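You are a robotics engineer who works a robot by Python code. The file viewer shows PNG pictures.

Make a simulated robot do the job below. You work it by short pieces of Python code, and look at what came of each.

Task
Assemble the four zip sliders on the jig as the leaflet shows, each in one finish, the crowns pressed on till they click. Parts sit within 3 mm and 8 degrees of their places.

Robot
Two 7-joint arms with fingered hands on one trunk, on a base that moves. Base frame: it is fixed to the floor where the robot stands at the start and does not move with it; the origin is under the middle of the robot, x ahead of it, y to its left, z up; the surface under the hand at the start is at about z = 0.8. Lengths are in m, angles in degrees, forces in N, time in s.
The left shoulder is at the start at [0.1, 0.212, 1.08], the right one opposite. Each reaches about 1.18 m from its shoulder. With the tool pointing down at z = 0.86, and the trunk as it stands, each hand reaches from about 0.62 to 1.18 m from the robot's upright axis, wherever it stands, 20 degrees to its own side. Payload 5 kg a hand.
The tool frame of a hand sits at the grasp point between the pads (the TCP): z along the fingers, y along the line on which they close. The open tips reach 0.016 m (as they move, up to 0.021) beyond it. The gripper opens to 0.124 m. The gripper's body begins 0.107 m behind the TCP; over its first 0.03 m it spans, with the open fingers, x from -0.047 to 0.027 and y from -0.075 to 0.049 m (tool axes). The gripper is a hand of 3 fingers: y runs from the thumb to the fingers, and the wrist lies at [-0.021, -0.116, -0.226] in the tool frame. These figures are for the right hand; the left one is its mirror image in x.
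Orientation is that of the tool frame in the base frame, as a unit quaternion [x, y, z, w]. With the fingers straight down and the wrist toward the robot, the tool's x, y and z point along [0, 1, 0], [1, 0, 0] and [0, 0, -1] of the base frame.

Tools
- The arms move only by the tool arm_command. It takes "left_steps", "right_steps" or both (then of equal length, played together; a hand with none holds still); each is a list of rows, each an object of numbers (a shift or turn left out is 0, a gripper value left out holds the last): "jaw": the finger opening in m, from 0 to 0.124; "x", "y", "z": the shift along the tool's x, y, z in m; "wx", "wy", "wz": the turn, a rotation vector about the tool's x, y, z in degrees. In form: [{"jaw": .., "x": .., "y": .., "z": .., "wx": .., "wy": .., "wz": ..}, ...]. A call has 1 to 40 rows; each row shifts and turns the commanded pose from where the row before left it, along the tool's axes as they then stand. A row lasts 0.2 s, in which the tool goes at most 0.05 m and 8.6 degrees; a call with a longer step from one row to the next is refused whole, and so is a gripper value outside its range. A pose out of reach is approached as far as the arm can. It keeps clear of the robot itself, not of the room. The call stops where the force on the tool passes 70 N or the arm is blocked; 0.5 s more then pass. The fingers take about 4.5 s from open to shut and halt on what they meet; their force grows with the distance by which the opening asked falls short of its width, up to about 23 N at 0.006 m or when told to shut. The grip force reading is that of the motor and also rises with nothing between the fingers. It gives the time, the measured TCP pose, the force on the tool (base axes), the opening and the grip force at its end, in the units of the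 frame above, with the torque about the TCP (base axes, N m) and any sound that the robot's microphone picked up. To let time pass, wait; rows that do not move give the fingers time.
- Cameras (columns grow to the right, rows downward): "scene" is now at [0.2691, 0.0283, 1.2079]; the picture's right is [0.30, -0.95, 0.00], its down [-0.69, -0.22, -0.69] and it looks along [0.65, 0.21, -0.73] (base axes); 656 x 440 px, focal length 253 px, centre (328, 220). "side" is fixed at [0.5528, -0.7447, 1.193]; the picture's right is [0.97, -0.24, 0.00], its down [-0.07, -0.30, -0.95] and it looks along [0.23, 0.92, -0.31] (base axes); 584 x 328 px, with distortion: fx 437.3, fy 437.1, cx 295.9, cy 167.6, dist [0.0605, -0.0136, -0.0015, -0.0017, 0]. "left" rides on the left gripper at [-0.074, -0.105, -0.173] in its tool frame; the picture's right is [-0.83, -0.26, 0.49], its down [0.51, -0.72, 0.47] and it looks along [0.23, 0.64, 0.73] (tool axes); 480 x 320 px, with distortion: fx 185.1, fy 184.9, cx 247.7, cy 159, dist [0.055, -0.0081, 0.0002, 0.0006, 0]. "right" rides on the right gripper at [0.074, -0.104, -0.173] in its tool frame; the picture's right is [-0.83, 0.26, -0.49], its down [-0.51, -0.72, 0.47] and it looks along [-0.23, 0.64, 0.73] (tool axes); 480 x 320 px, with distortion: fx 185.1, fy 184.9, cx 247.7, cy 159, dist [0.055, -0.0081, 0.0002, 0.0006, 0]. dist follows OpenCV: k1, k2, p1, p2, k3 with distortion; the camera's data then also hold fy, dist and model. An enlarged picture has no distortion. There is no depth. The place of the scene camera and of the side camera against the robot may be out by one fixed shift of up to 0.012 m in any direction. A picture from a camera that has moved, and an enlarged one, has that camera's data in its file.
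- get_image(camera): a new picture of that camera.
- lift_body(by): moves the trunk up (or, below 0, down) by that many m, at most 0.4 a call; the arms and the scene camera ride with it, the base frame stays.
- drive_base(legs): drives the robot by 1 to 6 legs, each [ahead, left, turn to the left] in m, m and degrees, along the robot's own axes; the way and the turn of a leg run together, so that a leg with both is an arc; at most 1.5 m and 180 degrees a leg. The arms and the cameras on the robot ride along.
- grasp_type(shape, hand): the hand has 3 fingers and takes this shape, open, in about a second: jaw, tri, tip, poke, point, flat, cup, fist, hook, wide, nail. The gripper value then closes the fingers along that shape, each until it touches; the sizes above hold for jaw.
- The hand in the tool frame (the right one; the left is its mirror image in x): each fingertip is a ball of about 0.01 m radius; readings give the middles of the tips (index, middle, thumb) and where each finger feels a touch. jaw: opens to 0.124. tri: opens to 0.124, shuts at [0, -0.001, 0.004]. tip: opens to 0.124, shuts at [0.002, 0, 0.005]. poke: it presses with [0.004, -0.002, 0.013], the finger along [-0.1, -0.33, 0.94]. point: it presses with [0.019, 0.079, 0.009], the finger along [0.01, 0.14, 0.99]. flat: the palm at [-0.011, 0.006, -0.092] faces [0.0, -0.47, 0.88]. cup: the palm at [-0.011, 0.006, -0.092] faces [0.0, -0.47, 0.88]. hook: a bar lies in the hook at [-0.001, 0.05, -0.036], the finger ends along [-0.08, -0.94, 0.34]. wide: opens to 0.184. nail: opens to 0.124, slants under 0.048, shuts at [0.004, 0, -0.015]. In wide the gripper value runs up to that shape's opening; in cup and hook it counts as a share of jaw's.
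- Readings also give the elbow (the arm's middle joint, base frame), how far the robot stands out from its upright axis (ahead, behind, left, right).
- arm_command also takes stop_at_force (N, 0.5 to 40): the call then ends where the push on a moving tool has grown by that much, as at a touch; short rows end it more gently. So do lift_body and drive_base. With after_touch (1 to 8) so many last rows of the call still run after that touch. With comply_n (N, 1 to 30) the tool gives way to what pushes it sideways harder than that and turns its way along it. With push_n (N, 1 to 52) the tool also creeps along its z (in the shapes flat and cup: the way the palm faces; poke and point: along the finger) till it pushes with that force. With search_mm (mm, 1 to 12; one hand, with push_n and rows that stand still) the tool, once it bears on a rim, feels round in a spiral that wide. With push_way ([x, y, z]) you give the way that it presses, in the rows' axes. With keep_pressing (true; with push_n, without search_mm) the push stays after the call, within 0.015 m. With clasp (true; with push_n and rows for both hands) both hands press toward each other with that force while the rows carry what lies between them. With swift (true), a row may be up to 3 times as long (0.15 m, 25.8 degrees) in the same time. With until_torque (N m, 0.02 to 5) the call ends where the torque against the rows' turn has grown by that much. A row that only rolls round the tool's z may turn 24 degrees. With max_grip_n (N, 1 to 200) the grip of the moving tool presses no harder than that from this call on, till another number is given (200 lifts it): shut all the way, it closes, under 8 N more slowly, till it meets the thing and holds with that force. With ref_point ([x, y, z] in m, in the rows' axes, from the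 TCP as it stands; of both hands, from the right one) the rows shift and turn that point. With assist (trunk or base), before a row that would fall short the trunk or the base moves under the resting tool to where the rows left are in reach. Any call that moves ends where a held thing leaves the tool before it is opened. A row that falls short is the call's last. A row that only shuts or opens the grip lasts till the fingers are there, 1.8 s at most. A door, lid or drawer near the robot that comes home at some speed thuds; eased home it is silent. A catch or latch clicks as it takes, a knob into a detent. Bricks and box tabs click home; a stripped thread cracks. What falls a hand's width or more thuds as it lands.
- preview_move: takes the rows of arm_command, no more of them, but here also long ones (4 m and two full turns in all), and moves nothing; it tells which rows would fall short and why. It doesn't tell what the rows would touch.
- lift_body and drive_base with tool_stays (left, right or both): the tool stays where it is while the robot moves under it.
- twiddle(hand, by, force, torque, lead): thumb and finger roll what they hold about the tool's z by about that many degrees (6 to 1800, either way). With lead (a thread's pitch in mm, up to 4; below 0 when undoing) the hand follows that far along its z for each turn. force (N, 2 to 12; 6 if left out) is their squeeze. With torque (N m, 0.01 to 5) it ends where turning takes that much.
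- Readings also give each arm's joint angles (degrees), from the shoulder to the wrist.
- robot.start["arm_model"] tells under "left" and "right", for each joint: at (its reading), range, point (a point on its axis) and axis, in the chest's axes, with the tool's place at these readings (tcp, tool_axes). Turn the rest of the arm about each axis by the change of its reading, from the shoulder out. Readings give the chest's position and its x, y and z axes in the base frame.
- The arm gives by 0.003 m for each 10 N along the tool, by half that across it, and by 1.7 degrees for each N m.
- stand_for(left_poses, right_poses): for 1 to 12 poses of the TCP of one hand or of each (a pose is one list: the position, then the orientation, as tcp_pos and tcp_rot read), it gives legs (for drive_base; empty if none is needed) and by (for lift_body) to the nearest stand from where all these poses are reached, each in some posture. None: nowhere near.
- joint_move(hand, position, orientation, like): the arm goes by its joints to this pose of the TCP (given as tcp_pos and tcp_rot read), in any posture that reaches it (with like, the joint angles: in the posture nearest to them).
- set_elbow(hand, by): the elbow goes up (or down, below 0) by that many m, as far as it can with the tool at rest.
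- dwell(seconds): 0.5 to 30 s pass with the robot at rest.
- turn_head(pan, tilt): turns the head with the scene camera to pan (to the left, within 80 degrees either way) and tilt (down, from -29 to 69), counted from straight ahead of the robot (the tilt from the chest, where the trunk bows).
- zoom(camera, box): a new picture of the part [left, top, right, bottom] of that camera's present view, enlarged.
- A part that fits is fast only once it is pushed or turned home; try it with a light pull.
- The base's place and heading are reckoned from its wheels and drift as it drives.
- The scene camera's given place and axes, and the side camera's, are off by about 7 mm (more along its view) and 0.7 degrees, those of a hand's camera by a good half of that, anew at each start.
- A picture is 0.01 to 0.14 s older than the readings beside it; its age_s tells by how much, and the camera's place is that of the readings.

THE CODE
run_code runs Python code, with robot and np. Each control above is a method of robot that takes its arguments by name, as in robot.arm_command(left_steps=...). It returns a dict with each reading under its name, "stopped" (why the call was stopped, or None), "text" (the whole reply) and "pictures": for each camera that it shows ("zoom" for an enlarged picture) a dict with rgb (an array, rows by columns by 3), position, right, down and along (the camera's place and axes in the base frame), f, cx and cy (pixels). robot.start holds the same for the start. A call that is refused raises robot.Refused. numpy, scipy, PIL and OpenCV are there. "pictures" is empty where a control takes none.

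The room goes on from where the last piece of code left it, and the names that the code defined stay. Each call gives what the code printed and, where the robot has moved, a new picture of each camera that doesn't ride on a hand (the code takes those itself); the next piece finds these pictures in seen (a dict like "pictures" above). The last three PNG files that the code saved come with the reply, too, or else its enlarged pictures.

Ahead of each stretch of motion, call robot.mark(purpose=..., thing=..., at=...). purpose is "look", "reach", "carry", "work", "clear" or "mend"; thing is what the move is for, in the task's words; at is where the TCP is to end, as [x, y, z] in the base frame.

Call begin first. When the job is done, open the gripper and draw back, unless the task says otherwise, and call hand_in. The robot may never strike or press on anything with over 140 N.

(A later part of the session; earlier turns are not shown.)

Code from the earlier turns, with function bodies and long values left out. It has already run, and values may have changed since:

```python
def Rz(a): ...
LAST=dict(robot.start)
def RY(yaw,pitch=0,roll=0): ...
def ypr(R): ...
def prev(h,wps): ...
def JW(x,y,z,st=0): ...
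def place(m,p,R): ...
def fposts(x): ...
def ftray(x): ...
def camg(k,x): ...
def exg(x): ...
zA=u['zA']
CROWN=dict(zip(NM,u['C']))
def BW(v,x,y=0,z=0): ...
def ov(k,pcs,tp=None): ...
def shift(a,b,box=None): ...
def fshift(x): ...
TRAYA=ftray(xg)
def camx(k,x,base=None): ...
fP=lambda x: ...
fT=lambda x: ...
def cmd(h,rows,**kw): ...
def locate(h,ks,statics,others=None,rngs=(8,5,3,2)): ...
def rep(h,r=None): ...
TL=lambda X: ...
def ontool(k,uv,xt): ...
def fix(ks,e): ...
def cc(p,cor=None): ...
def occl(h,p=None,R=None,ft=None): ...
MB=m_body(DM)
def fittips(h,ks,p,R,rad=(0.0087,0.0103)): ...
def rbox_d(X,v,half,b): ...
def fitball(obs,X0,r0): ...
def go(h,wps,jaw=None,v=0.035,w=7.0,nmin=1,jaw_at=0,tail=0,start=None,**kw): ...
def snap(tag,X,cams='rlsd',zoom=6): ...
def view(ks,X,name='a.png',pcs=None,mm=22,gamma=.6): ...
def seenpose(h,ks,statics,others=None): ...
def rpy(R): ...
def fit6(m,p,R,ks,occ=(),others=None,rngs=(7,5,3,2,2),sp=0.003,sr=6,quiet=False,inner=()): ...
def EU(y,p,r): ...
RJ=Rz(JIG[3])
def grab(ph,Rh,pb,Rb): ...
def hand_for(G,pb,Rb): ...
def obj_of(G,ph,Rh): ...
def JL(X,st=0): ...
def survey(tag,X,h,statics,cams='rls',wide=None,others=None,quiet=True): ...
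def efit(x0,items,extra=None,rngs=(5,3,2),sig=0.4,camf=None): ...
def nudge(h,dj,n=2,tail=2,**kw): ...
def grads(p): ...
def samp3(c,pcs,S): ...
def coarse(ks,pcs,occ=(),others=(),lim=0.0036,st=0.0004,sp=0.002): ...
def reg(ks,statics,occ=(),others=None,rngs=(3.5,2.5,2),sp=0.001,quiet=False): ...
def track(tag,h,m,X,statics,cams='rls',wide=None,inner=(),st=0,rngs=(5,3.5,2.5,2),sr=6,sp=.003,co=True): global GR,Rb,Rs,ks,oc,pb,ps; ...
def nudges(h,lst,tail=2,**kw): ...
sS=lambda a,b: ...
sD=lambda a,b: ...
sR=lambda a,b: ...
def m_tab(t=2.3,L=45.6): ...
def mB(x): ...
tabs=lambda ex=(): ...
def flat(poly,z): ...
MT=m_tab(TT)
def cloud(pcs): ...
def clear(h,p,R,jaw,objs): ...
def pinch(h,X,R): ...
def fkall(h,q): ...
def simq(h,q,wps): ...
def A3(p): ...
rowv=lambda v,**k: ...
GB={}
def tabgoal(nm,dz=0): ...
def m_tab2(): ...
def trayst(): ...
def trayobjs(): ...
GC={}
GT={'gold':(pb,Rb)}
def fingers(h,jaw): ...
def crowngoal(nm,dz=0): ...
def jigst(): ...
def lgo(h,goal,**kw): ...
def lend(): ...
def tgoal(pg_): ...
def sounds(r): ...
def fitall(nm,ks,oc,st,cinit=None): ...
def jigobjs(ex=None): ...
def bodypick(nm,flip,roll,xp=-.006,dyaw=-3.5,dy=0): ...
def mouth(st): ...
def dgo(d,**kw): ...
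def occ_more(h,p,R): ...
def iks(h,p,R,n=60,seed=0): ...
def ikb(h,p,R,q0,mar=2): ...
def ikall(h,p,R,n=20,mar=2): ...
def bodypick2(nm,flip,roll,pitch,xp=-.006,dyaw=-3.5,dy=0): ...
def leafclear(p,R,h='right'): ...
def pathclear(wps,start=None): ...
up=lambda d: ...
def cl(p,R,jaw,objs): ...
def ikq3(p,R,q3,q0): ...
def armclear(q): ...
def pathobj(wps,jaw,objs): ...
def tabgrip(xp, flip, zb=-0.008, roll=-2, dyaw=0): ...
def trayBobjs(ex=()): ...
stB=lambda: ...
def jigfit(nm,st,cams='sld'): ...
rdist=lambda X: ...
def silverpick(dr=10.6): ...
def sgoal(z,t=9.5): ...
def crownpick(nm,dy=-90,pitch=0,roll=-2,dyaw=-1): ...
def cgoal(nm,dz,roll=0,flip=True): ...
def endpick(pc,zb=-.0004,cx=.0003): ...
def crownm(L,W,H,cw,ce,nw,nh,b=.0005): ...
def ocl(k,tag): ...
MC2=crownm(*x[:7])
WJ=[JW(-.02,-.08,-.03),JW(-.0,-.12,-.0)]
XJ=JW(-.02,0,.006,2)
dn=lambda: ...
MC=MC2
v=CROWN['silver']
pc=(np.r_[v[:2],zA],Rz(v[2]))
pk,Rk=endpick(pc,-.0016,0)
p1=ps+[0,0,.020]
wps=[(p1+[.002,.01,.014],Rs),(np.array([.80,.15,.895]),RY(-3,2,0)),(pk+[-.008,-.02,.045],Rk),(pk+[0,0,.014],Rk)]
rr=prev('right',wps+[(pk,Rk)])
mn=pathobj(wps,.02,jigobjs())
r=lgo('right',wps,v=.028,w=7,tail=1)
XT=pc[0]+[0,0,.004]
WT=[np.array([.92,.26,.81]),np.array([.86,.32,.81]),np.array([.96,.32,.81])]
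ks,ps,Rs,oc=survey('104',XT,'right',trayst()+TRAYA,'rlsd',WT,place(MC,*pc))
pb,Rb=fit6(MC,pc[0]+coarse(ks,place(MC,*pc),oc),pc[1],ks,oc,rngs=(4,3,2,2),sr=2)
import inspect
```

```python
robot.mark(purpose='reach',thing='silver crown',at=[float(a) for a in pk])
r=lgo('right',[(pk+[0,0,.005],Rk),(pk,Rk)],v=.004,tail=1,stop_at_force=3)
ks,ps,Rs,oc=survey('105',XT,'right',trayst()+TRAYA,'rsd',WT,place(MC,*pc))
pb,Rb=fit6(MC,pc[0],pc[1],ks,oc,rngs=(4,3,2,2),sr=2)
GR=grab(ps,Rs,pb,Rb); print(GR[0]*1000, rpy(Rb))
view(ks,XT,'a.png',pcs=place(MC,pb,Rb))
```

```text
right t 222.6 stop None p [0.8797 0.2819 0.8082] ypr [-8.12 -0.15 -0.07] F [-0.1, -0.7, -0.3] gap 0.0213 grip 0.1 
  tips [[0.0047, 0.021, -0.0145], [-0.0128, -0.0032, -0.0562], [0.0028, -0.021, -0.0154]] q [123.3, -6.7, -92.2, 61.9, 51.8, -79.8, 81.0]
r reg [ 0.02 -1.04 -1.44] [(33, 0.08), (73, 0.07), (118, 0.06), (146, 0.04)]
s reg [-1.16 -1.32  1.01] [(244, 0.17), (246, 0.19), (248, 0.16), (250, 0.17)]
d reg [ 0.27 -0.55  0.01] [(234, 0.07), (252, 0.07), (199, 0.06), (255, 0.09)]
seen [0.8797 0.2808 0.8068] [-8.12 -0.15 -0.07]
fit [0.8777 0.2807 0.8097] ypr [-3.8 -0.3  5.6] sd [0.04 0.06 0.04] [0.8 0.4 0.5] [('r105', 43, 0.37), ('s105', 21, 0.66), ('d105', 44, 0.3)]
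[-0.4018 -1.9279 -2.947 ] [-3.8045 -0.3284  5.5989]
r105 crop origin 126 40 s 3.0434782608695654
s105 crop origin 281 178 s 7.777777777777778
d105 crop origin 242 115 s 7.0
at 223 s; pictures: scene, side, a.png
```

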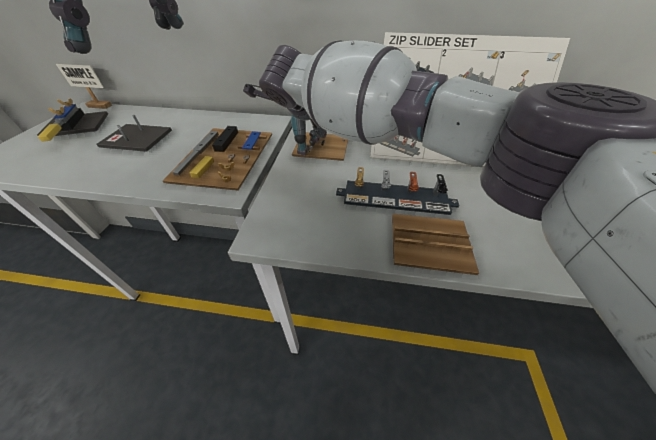

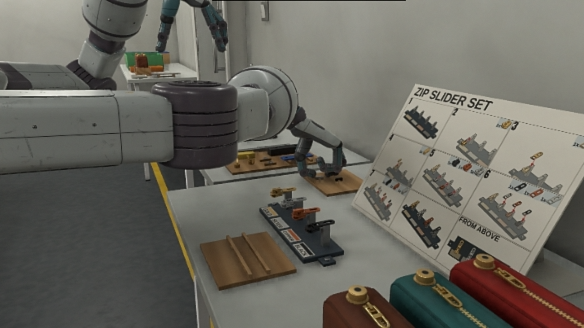

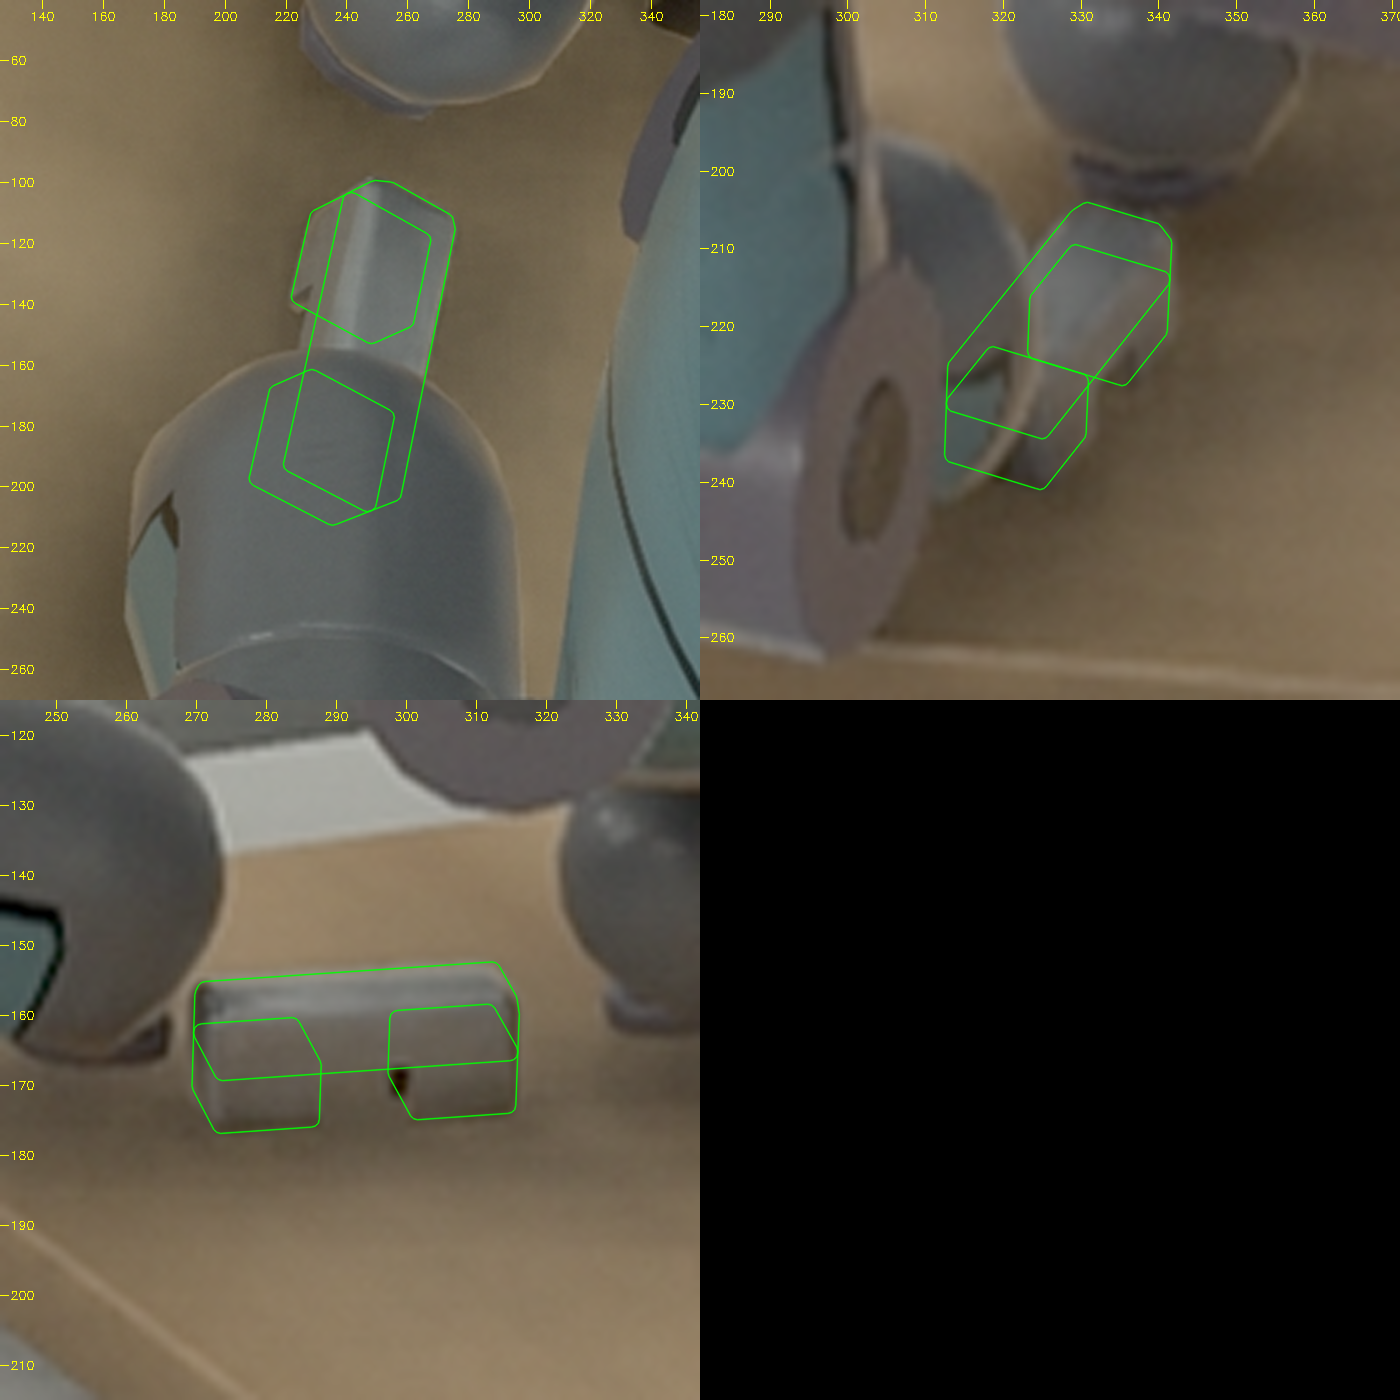

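```python
r=cmd('right',[{'x':-.0005,'y':-.0013,'z':-.0008},{'jaw':0.0},{'x':0.0},{'x':0.0}],max_grip_n=5)
ks,ps,Rs,oc=survey('106',XT,'right',trayst()+TRAYA,'rsd',WT,place(MC,pb,Rb))
pb,Rb=fit6(MC,pb,Rb,ks,oc,rngs=(4,3,2,2),sr=3)
GR=grab(ps,Rs,pb,Rb); print(GR[0]*1000, rpy(Rb))
view(ks,XT,'a.png',pcs=place(MC,pb,Rb))
```

```text
right t 224.3 stop None p [0.8776 0.281  0.8094] ypr [-8.14 -0.13 -0.1 ] F [-0.4, -0.2, 0.6] gap 0.013 grip 5.4 
  tips [[0.0051, 0.0163, -0.0138], [-0.0122, -0.0056, -0.0674], [0.0028, -0.0192, -0.0176]] q [123.4, -6.4, -92.2, 62.6, 51.8, -80.1, 81.3]
  extra {'right_mean force': [-0.1, 0.15, 0.3], 'right_touch': [[-0.0014, 0.009, -0.006], None, [-0.0023, -0.0108, -0.0061]]}
r reg [ 0.21 -1.44 -1.39] [(37, 0.07), (62, 0.11), (121, 0.13), (148, 0.08)]
s reg [-1.12 -1.3   1.05] [(254, 0.18), (256, 0.18), (252, 0.15), (255, 0.16)]
d reg [ 0.26 -0.57  0.03] [(243, 0.08), (260, 0.08), (209, 0.06), (262, 0.09)]
seen [0.8778 0.2795 0.808 ] [-8.14 -0.13 -0.1 ]
fit [0.8773 0.2816 0.81  ] ypr [-3.7  0.4 10.4] sd [0.06 0.04 0.04] [0.9 0.5 0.4] [('r106', 37, 0.21), ('s106', 17, 0.94), ('d106', 41, 0.3)]
[ 1.9319 -0.799  -2.0705] [-3.6546  0.4485 10.362 ]
r106 crop origin 125 44 s 3.0701754385964914
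s106 crop origin 282 178 s 7.777777777777778
d106 crop origin 242 115 s 7.0
at 224 s; pictures: scene, side, a.png
```

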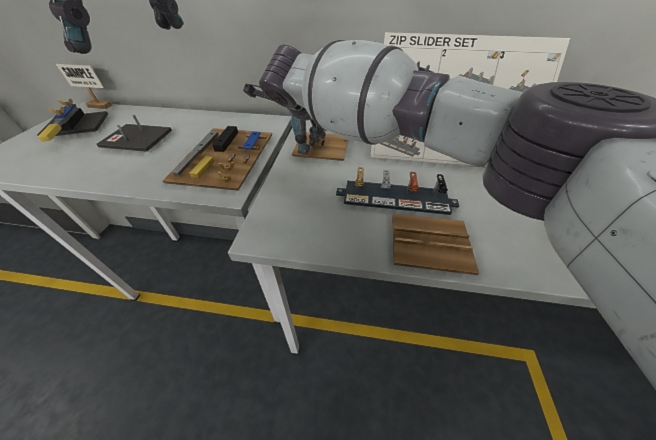

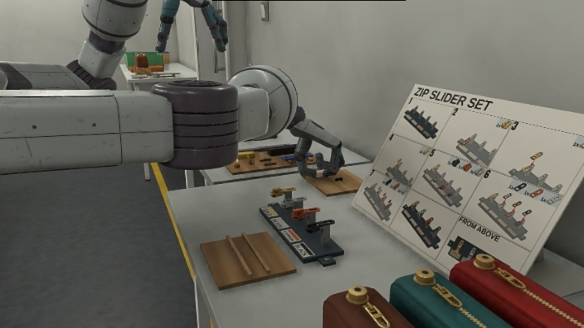

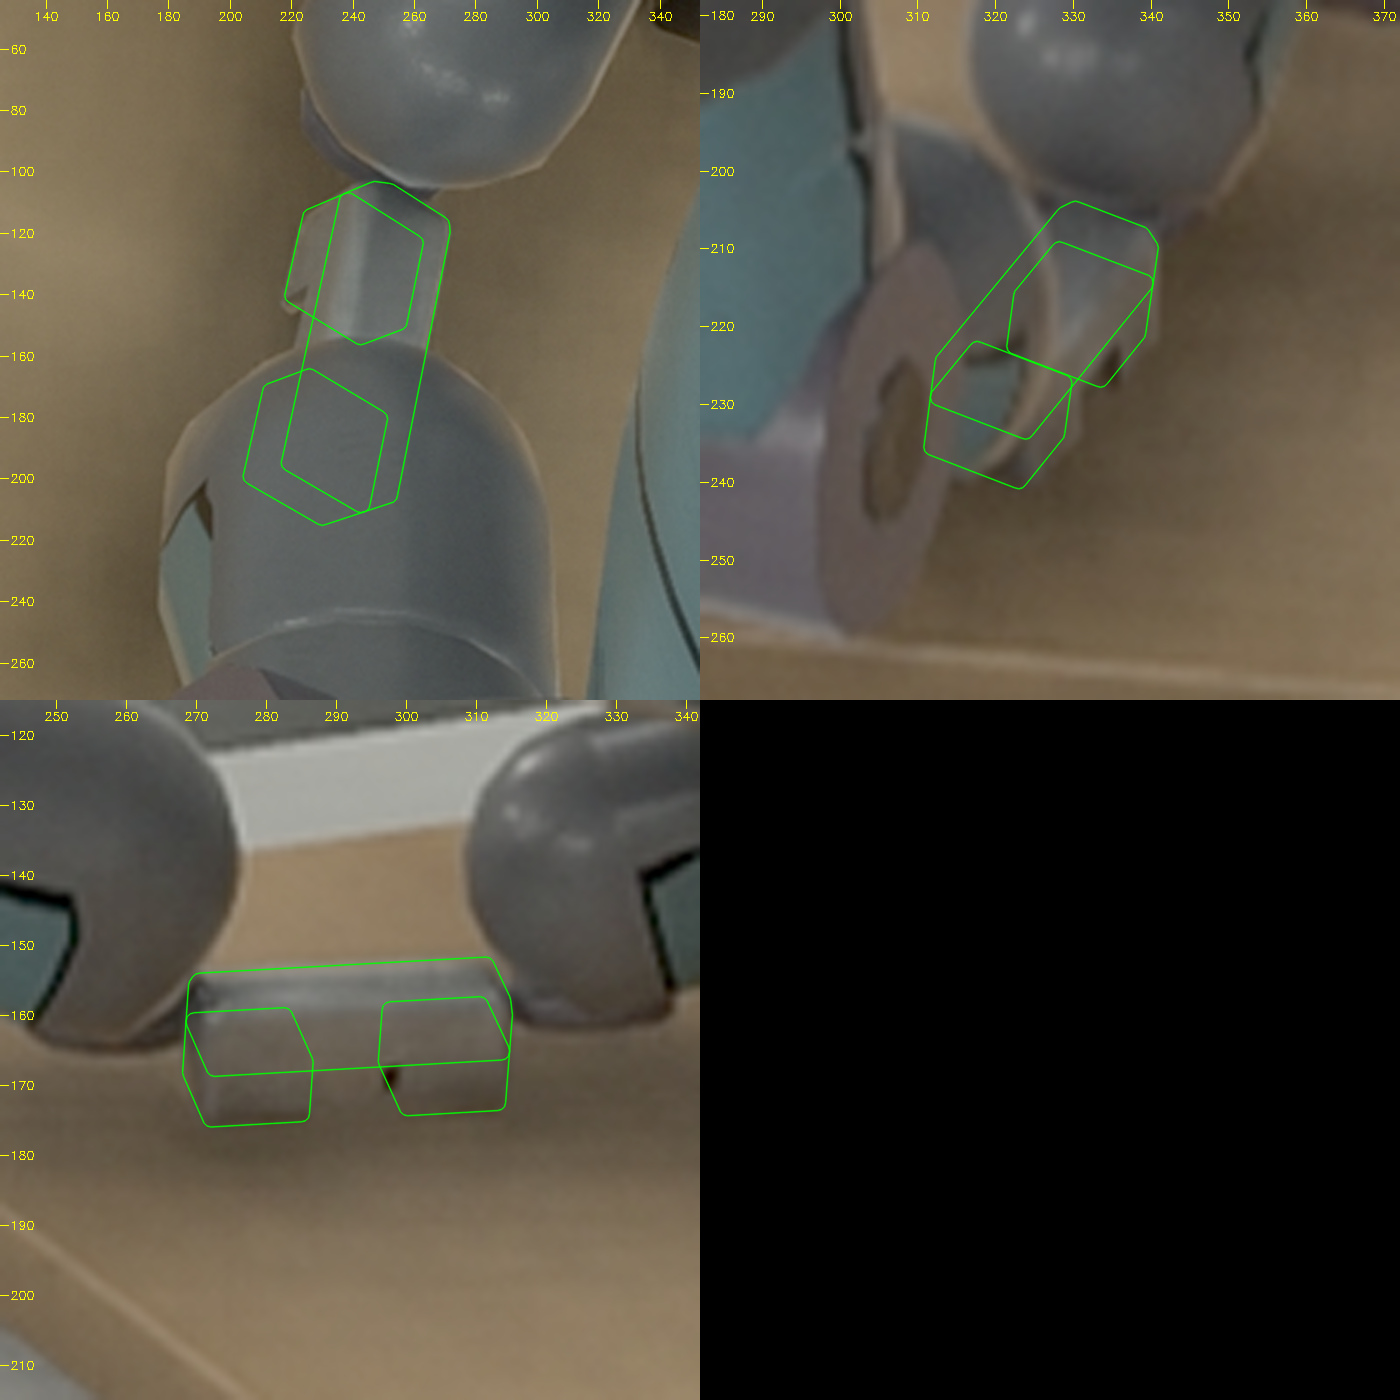

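```python
nm='silver'; st=1
ph,Rh=hand_for(GR,*cgoal(nm,.0135,4,False))
robot.mark(purpose='carry',thing='silver crown',at=[float(a) for a in ph-[0,0,.011]])
r=cmd('right',[up(.002),up(.005),up(.008)])
track('107','right',MC,XT+[0,0,.012],trayst()+TRAYA,cams='rsd',wide=WT)
print(GR[0]*1000, rpy(Rb))
view(ks,XT+[0,0,.015],'a.png',pcs=place(MC,pb,Rb))
ph,Rh=hand_for(GR,*cgoal(nm,.0135,4,False)); print(ph,ypr(Rh))
```

```text
right t 225.4 stop None p [0.8775 0.2804 0.823 ] ypr [-8.08 -0.23 -0.03] F [-0.8, -0.3, -0.3] gap 0.0129 grip 5.3 
  tips [[0.0051, 0.0163, -0.0138], [-0.0117, -0.0035, -0.0687], [0.0028, -0.0192, -0.0176]] q [124.1, -6.4, -91.3, 62.8, 52.1, -81.0, 80.8]
  extra {'right_touch': [[-0.0015, 0.0093, -0.0059], None, [-0.0023, -0.0116, -0.0056]]}
r reg [-0.03 -0.22 -0.24] [(27, 0.04), (88, 0.06), (125, 0.05), (148, 0.05)]
s reg [-0.92 -1.18  0.86] [(273, 0.19), (273, 0.18), (272, 0.17), (273, 0.21)]
d reg [ 0.34 -0.43 -0.04] [(294, 0.07), (312, 0.08), (259, 0.06), (313, 0.09)]
seen [0.8775 0.2802 0.8228] [-8.08 -0.23 -0.03]
fit [0.8771 0.2819 0.8245] ypr [-3.8  1.3  8.5] sd [0.04 0.04 0.04] [0.8 0.3 0.4] [('r107', 35, 0.16), ('s107', 18, 0.41), ('d107', 45, 0.26)]
pred [154.23 149.86 -28.77] [-12.4   0.5  10.3] fit [154.25 149.57 -29.15] [-12.6   1.3   8.5]
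[ 1.6584 -0.6977 -1.6872] [-3.8471  1.3101  8.5131]
r107 crop origin 134 43 s 3.0701754385964914
s107 crop origin 279 167 s 7.608695652173913
d107 crop origin 243 106 s 7.0
[0.7374 0.0471 0.8656] [ 4.4069 -4.6384 -1.6603]
at 225 s; pictures: scene, side, a.png
```

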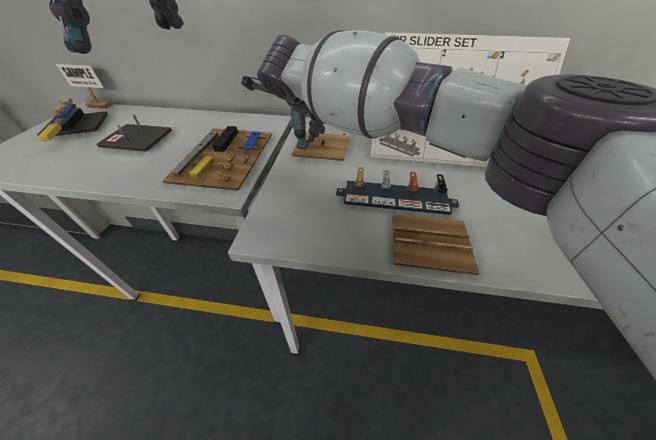

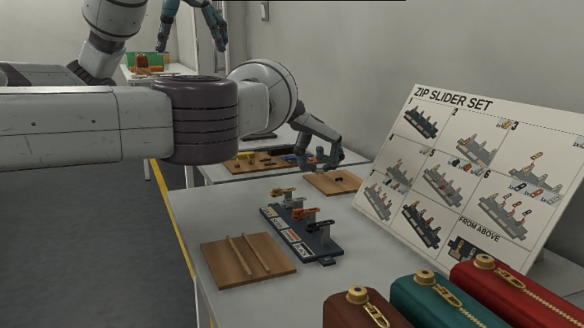

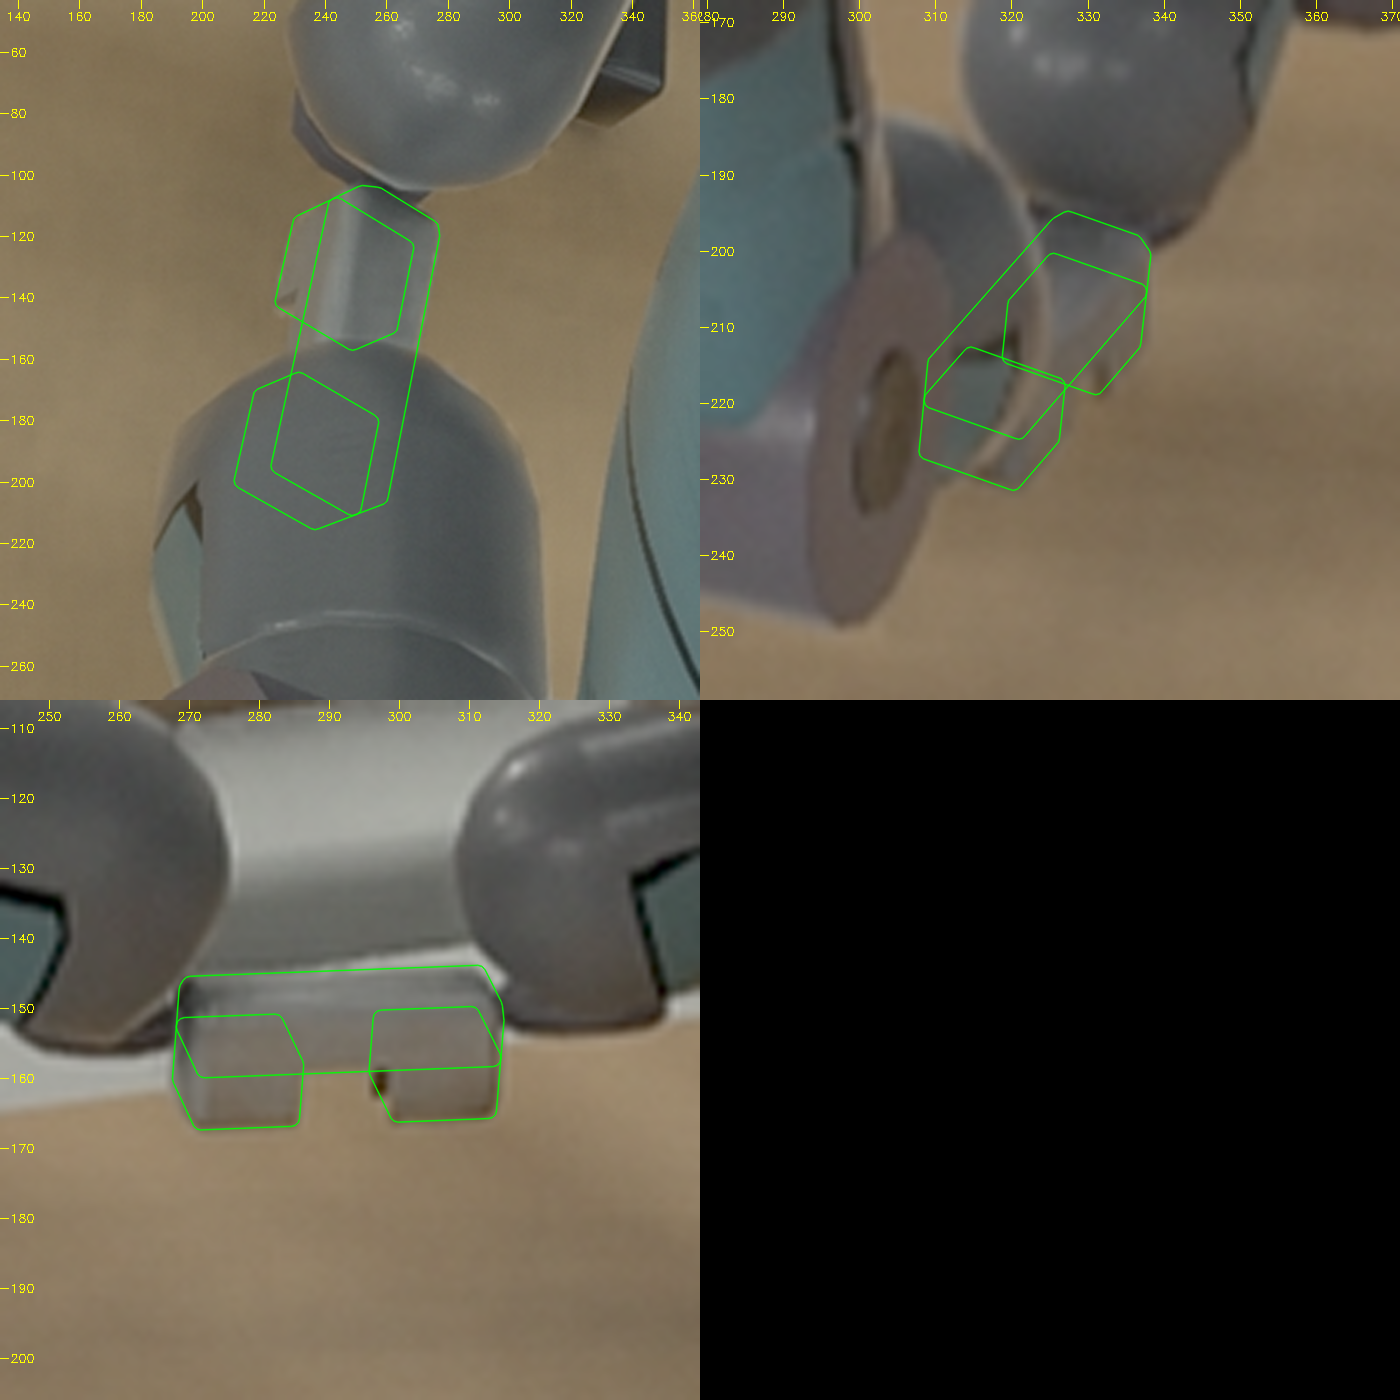

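```python
ph,Rh=hand_for(GR,*cgoal(nm,.0135,5,False)); print(ph,ypr(Rh))
wps=[(ps+[-.004,-.006,.02],Rs),(np.array([.80,.14,.895]),RY(-2,-2,-1)),(ph+[.006,.015,.02],Rh),(ph,Rh)]
print(pathobj(wps,.012,jigobjs()),pathclear(wps,(ps,Rs)))
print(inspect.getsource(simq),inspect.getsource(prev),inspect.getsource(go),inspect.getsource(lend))
```

```text
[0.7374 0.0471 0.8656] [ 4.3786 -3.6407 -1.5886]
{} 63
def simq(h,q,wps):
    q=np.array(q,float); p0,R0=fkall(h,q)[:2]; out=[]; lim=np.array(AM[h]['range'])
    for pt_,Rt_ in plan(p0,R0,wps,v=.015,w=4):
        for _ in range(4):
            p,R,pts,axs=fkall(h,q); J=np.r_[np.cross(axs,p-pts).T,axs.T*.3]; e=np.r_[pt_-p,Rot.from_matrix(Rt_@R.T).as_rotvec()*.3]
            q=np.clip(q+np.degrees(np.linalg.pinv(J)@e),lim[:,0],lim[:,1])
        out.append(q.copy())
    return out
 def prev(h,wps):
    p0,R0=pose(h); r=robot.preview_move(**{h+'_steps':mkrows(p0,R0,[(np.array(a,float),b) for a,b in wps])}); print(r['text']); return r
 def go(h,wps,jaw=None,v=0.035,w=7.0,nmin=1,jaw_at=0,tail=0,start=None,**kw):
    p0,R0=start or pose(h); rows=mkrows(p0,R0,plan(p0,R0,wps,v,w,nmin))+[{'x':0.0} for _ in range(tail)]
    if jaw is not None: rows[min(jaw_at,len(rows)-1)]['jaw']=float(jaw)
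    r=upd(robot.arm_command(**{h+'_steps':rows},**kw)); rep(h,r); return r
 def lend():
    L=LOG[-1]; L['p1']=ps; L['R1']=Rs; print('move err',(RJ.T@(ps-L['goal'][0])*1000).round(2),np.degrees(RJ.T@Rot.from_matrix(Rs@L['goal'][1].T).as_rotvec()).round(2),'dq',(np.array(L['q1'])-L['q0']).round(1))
at 225 s; pictures: none, as the robot has not moved
```

```python
qs=simq('right',LAST['right_joint angles'],wps); ac=[armclear(q) for q in qs]; print(min(ac),qs[-1].round(1))
if np.min(ac)>.09:
    r=lgo('right',wps,v=.025,tail=1)
    XJ=JW(-.02,0,.008,st); WJ=[JW(-.02,-.02,-.03),JW(-.03,-.09,-.04)]
    track('108','right',MC,XJ,jigst(),cams='rld',wide=WJ,st=st); lend()
    print(GR[0]*1000,'goal',JL(crowngoal(nm)[0],st),rpy(RJ.T@crowngoal(nm)[1]))
    view(ks,XJ,'a.png',pcs=place(MC,pb,Rb)+place(MB,*GB[nm])+place(MT,*GT[nm]),mm=28)
```

```text
0.178 [127.6  28.2 -90.9 112.8  52.3 -86.2  80.6]
right t 228.4 stop None p [0.7362 0.047  0.8659] ypr [ 4.26 -3.45 -1.97] F [0.4, 0.3, -0.6] gap 0.0129 grip 5.4 
  tips [[0.0051, 0.0163, -0.0138], [-0.0117, -0.0035, -0.0687], [0.0028, -0.0192, -0.0176]] q [127.8, 28.1, -91.2, 112.8, 52.2, -86.0, 80.9]
  extra {'right_touch': [[-0.001, 0.0085, -0.0062], None, [-0.0016, -0.0119, -0.0059]]}
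r reg [-0.43  0.12 -1.17] [(245, 0.2), (561, 0.09), (363, 0.11)]
l reg [1.03 2.01 0.07] [(486, 0.17), (589, 0.21), (486, 0.28)]
d reg [ 0.06  0.12 -0.1 ] [(573, 0.15), (726, 0.11), (894, 0.19)]
seen [0.7358 0.0471 0.8648] [ 4.26 -3.45 -1.97]
fit [0.7354 0.0489 0.866 ] ypr [ 8.4 -0.2  8.2] sd [0.04 0.03 0.03] [1.  0.3 0.3] [('r108', 35, 0.24), ('l108', 28, 0.27), ('d108', 55, 0.23)]
pred [-21.79   0.84  12.7 ] [-0.4 -0.4  5.2] fit [-21.29   0.82  12.38] [-0.4 -0.2  8.2]
move err [-1.59  0.26 -0.8 ] [ 0.16 -0.4  -0.11] dq [ 3.7 34.5  0.1 50.   0.1 -5.   0.1]
[ 1.6965 -0.2114 -1.3537] goal [-20.19   0.59   0.  ] [-0.2367  0.      0.    ]
r108 crop origin 101 18 s 2.482269503546099
l108 crop origin 179 88 s 4.794520547945205
d108 crop origin 209 79 s 4.216867469879518
at 228 s; pictures: scene, side, a.png
```

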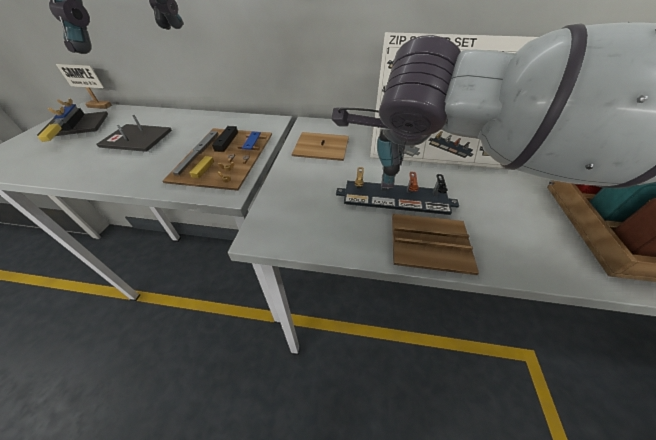

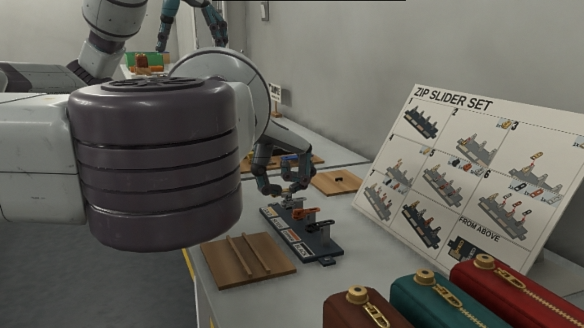

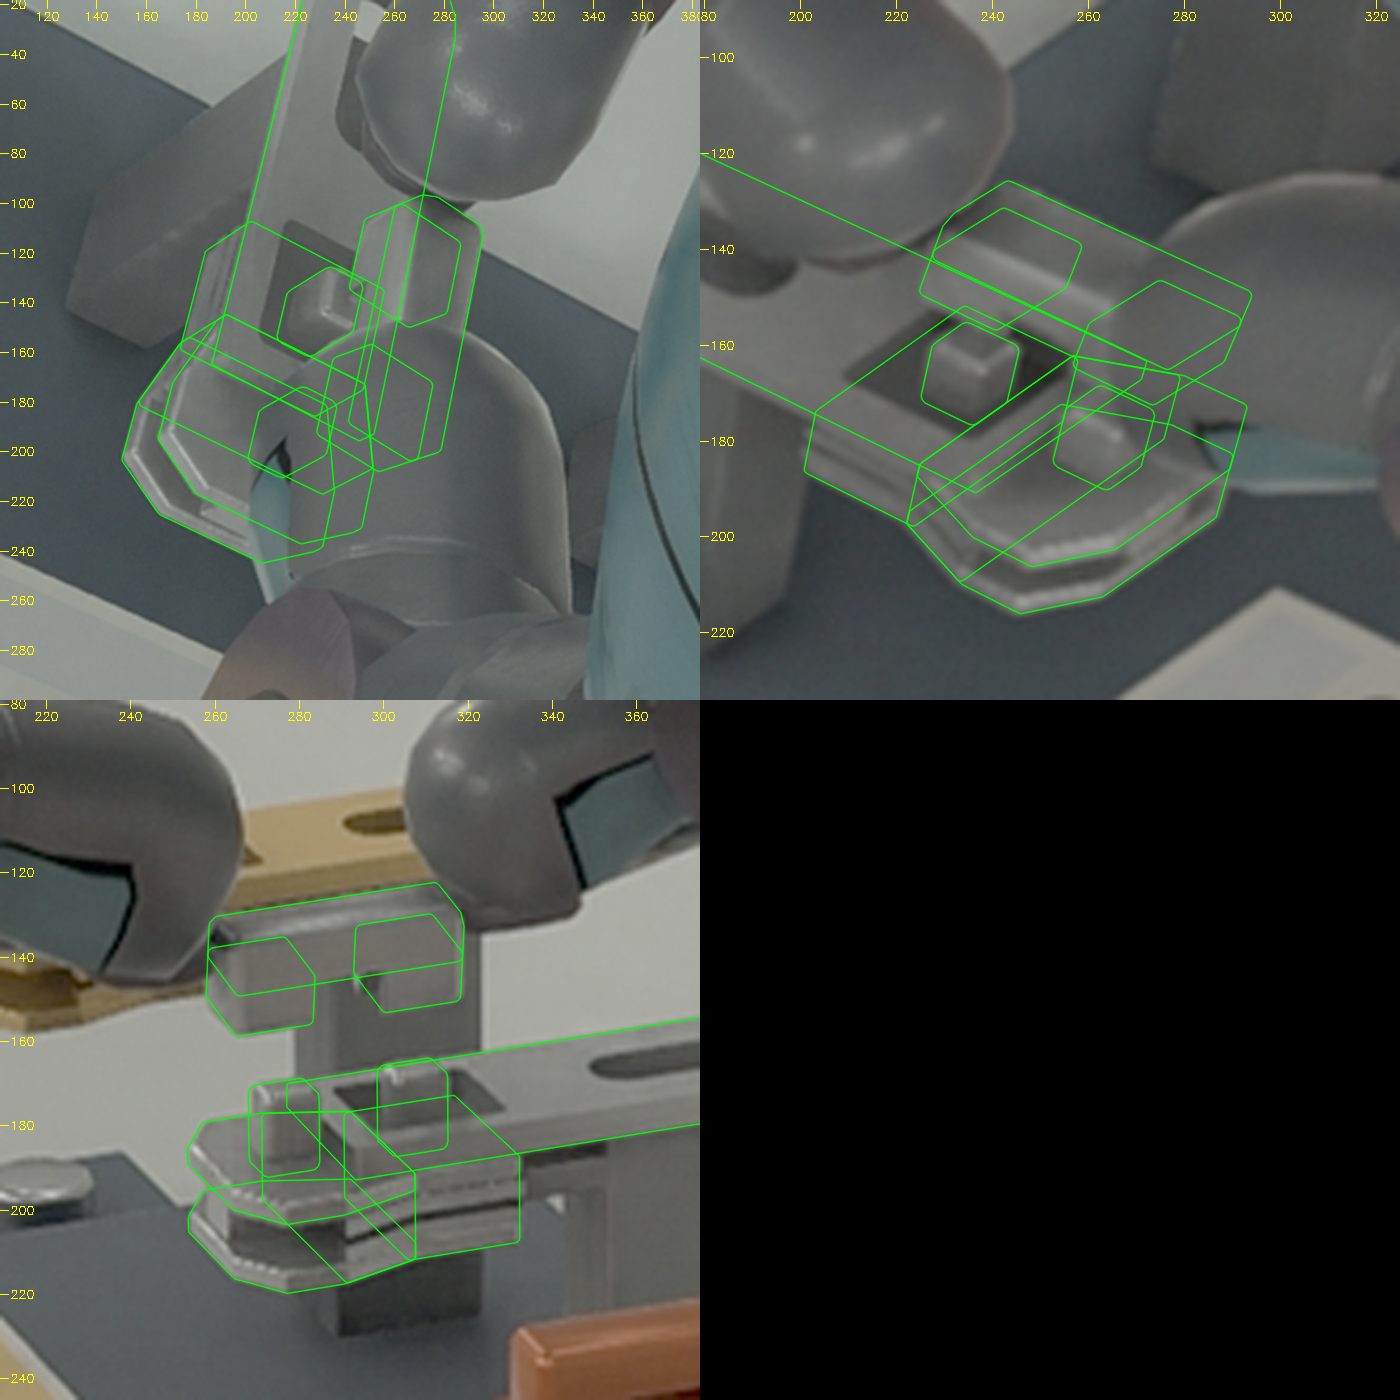

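```python
for n in ['gold','copper']: print(n,(GB[n][1].T@(GC[n][0]-GB[n][0])*1000).round(2),rpy(RJ.T@GC[n][1]).round(1))
ph,Rh=hand_for(GR,*cgoal(nm,.0075,5,False))
r=lgo('right',[(ph,Rh)],v=.004,w=2,tail=2,stop_at_force=3)
track('109','right',MC,XJ,jigst(),cams='rld',wide=WJ,st=st); lend()
print(GR[0]*1000)
view(ks,XJ,'a.png',pcs=place(MC,pb,Rb),mm=22)
```

```text
gold [-11.88   0.29   8.42] [0.1 0.2 4.2]
copper [-11.94   0.18   8.65] [-2.2 -0.3  3.7]
right t 229.4 stop None p [0.7379 0.0471 0.8612] ypr [ 4.25 -6.7  -2.02] F [-0.3, -0.4, 0.2] gap 0.0129 grip 4.8 
  tips [[0.0051, 0.0163, -0.0138], [-0.0117, -0.0035, -0.0687], [0.0028, -0.0192, -0.0176]] q [128.3, 26.6, -92.3, 111.8, 51.8, -88.1, 80.0]
  extra {'right_mean force': [-0.28, 0.02, -0.17], 'right_touch': [[-0.0012, 0.0087, -0.0053], None, [-0.0023, -0.0103, -0.0057]]}
r reg [-0.19 -0.56 -0.63] [(224, 0.23), (571, 0.15), (376, 0.11)]
l reg [ 1.05  2.08 -0.  ] [(456, 0.18), (569, 0.17), (483, 0.25)]
d reg [ 0.07  0.14 -0.11] [(541, 0.15), (693, 0.11), (894, 0.18)]
seen [0.7378 0.0465 0.8606] [ 4.25 -6.7  -2.02]
fit [0.7373 0.0483 0.8618] ypr [ 9.2 -0.6  4. ] sd [0.04 0.04 0.03] [1.  0.4 0.4] [('r109', 37, 0.25), ('l109', 25, 0.44), ('d109', 53, 0.38)]
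pred [-19.39   0.01   8.06] [-0.5 -0.   5. ] fit [-19.42  -0.04   8.16] [ 0.4 -0.6  4. ]
move err [ 0.79 -0.58  0.57] [-0.04 -0.02 -0.25] dq [ 0.5 -1.5 -1.1 -1.  -0.4 -2.1 -0.9]
[ 1.6292 -0.2386 -1.4392]
r109 crop origin 124 46 s 3.0973451327433628
l109 crop origin 196 103 s 6.140350877192983
d109 crop origin 227 97 s 5.384615384615385
at 229 s; pictures: scene, side, a.png
```

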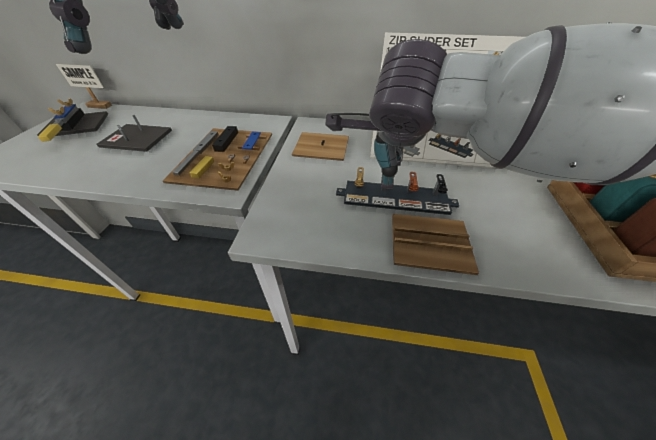

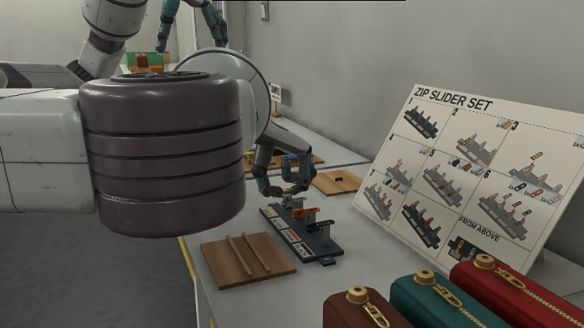

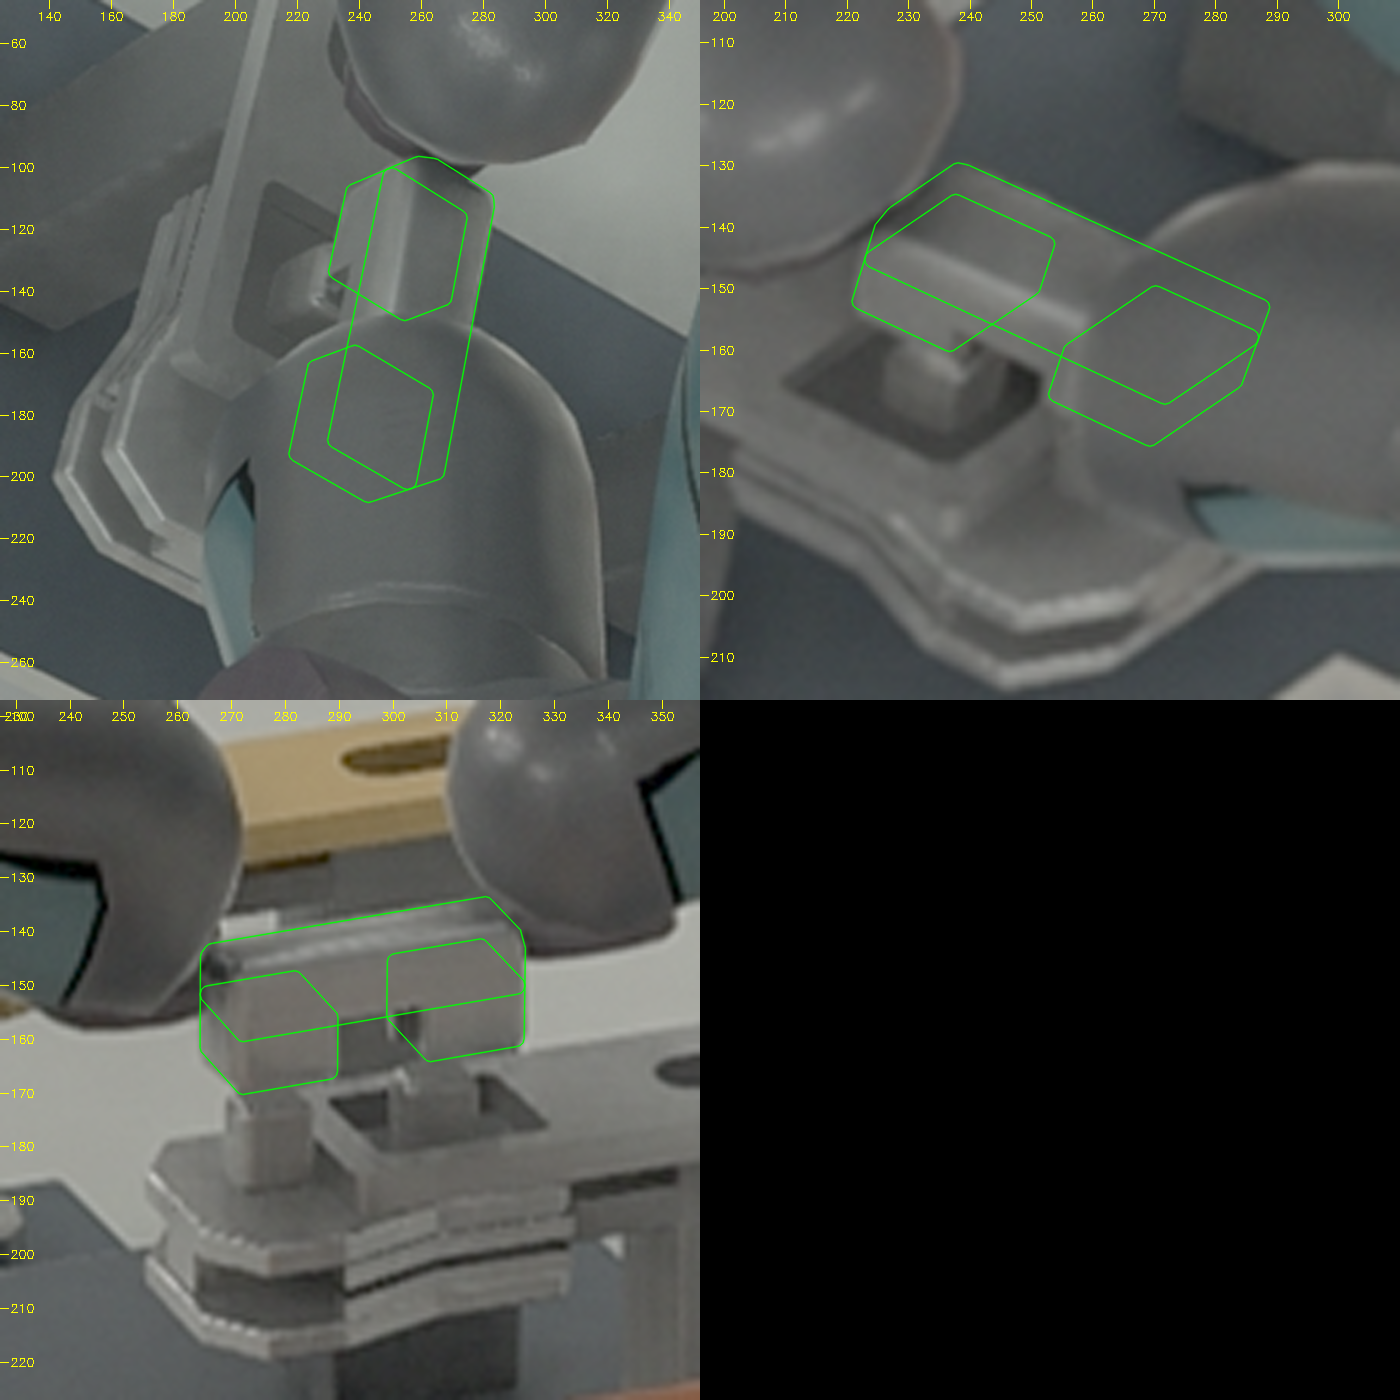

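```python
r=nudges('right',[[-.7,.8,-2.0]],tail=2,stop_at_force=3)
track('110','right',MC,XJ,jigst(),cams='rld',wide=WJ,st=st)
print(GR[0]*1000)
view(ks,XJ,'a.png',pcs=place(MC,pb,Rb),mm=22)
```

```text
right t 230.2 stop None p [0.7379 0.048  0.8586] ypr [ 4.35 -6.75 -2.01] F [0.3, 0.4, 0.3] gap 0.0129 grip 5.2 
  tips [[0.0051, 0.0163, -0.0138], [-0.0117, -0.0035, -0.0687], [0.0028, -0.0192, -0.0176]] q [128.6, 26.4, -93.0, 111.8, 51.8, -87.7, 80.5]
  extra {'right_mean force': [0.26, -0.18, -0.27], 'right_touch': [[-0.0007, 0.0086, -0.0062], None, [-0.0024, -0.0112, -0.0063]]}
r reg [-0.58  0.3  -0.48] [(221, 0.21), (565, 0.1), (373, 0.11)]
l reg [1.   2.17 0.19] [(438, 0.18), (553, 0.17), (471, 0.25)]
d reg [ 0.08  0.18 -0.13] [(533, 0.16), (685, 0.1), (894, 0.19)]
seen [0.7373 0.0483 0.8581] [ 4.35 -6.75 -2.01]
fit [0.7369 0.0502 0.8593] ypr [ 8.4 -1.1  4.4] sd [0.04 0.03 0.03] [1.  0.4 0.4] [('r110', 38, 0.2), ('l110', 26, 0.23), ('d110', 54, 0.37)]
pred [-19.63   1.73   5.66] [ 0.5 -0.6  4. ] fit [-19.56   1.86   5.65] [-0.4 -1.1  4.4]
[ 1.7684 -0.1808 -1.4426]
r110 crop origin 126 44 s 3.0701754385964914
l110 crop origin 196 103 s 6.140350877192983
d110 crop origin 227 97 s 5.384615384615385
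at 230 s; pictures: scene, side, a.png
```

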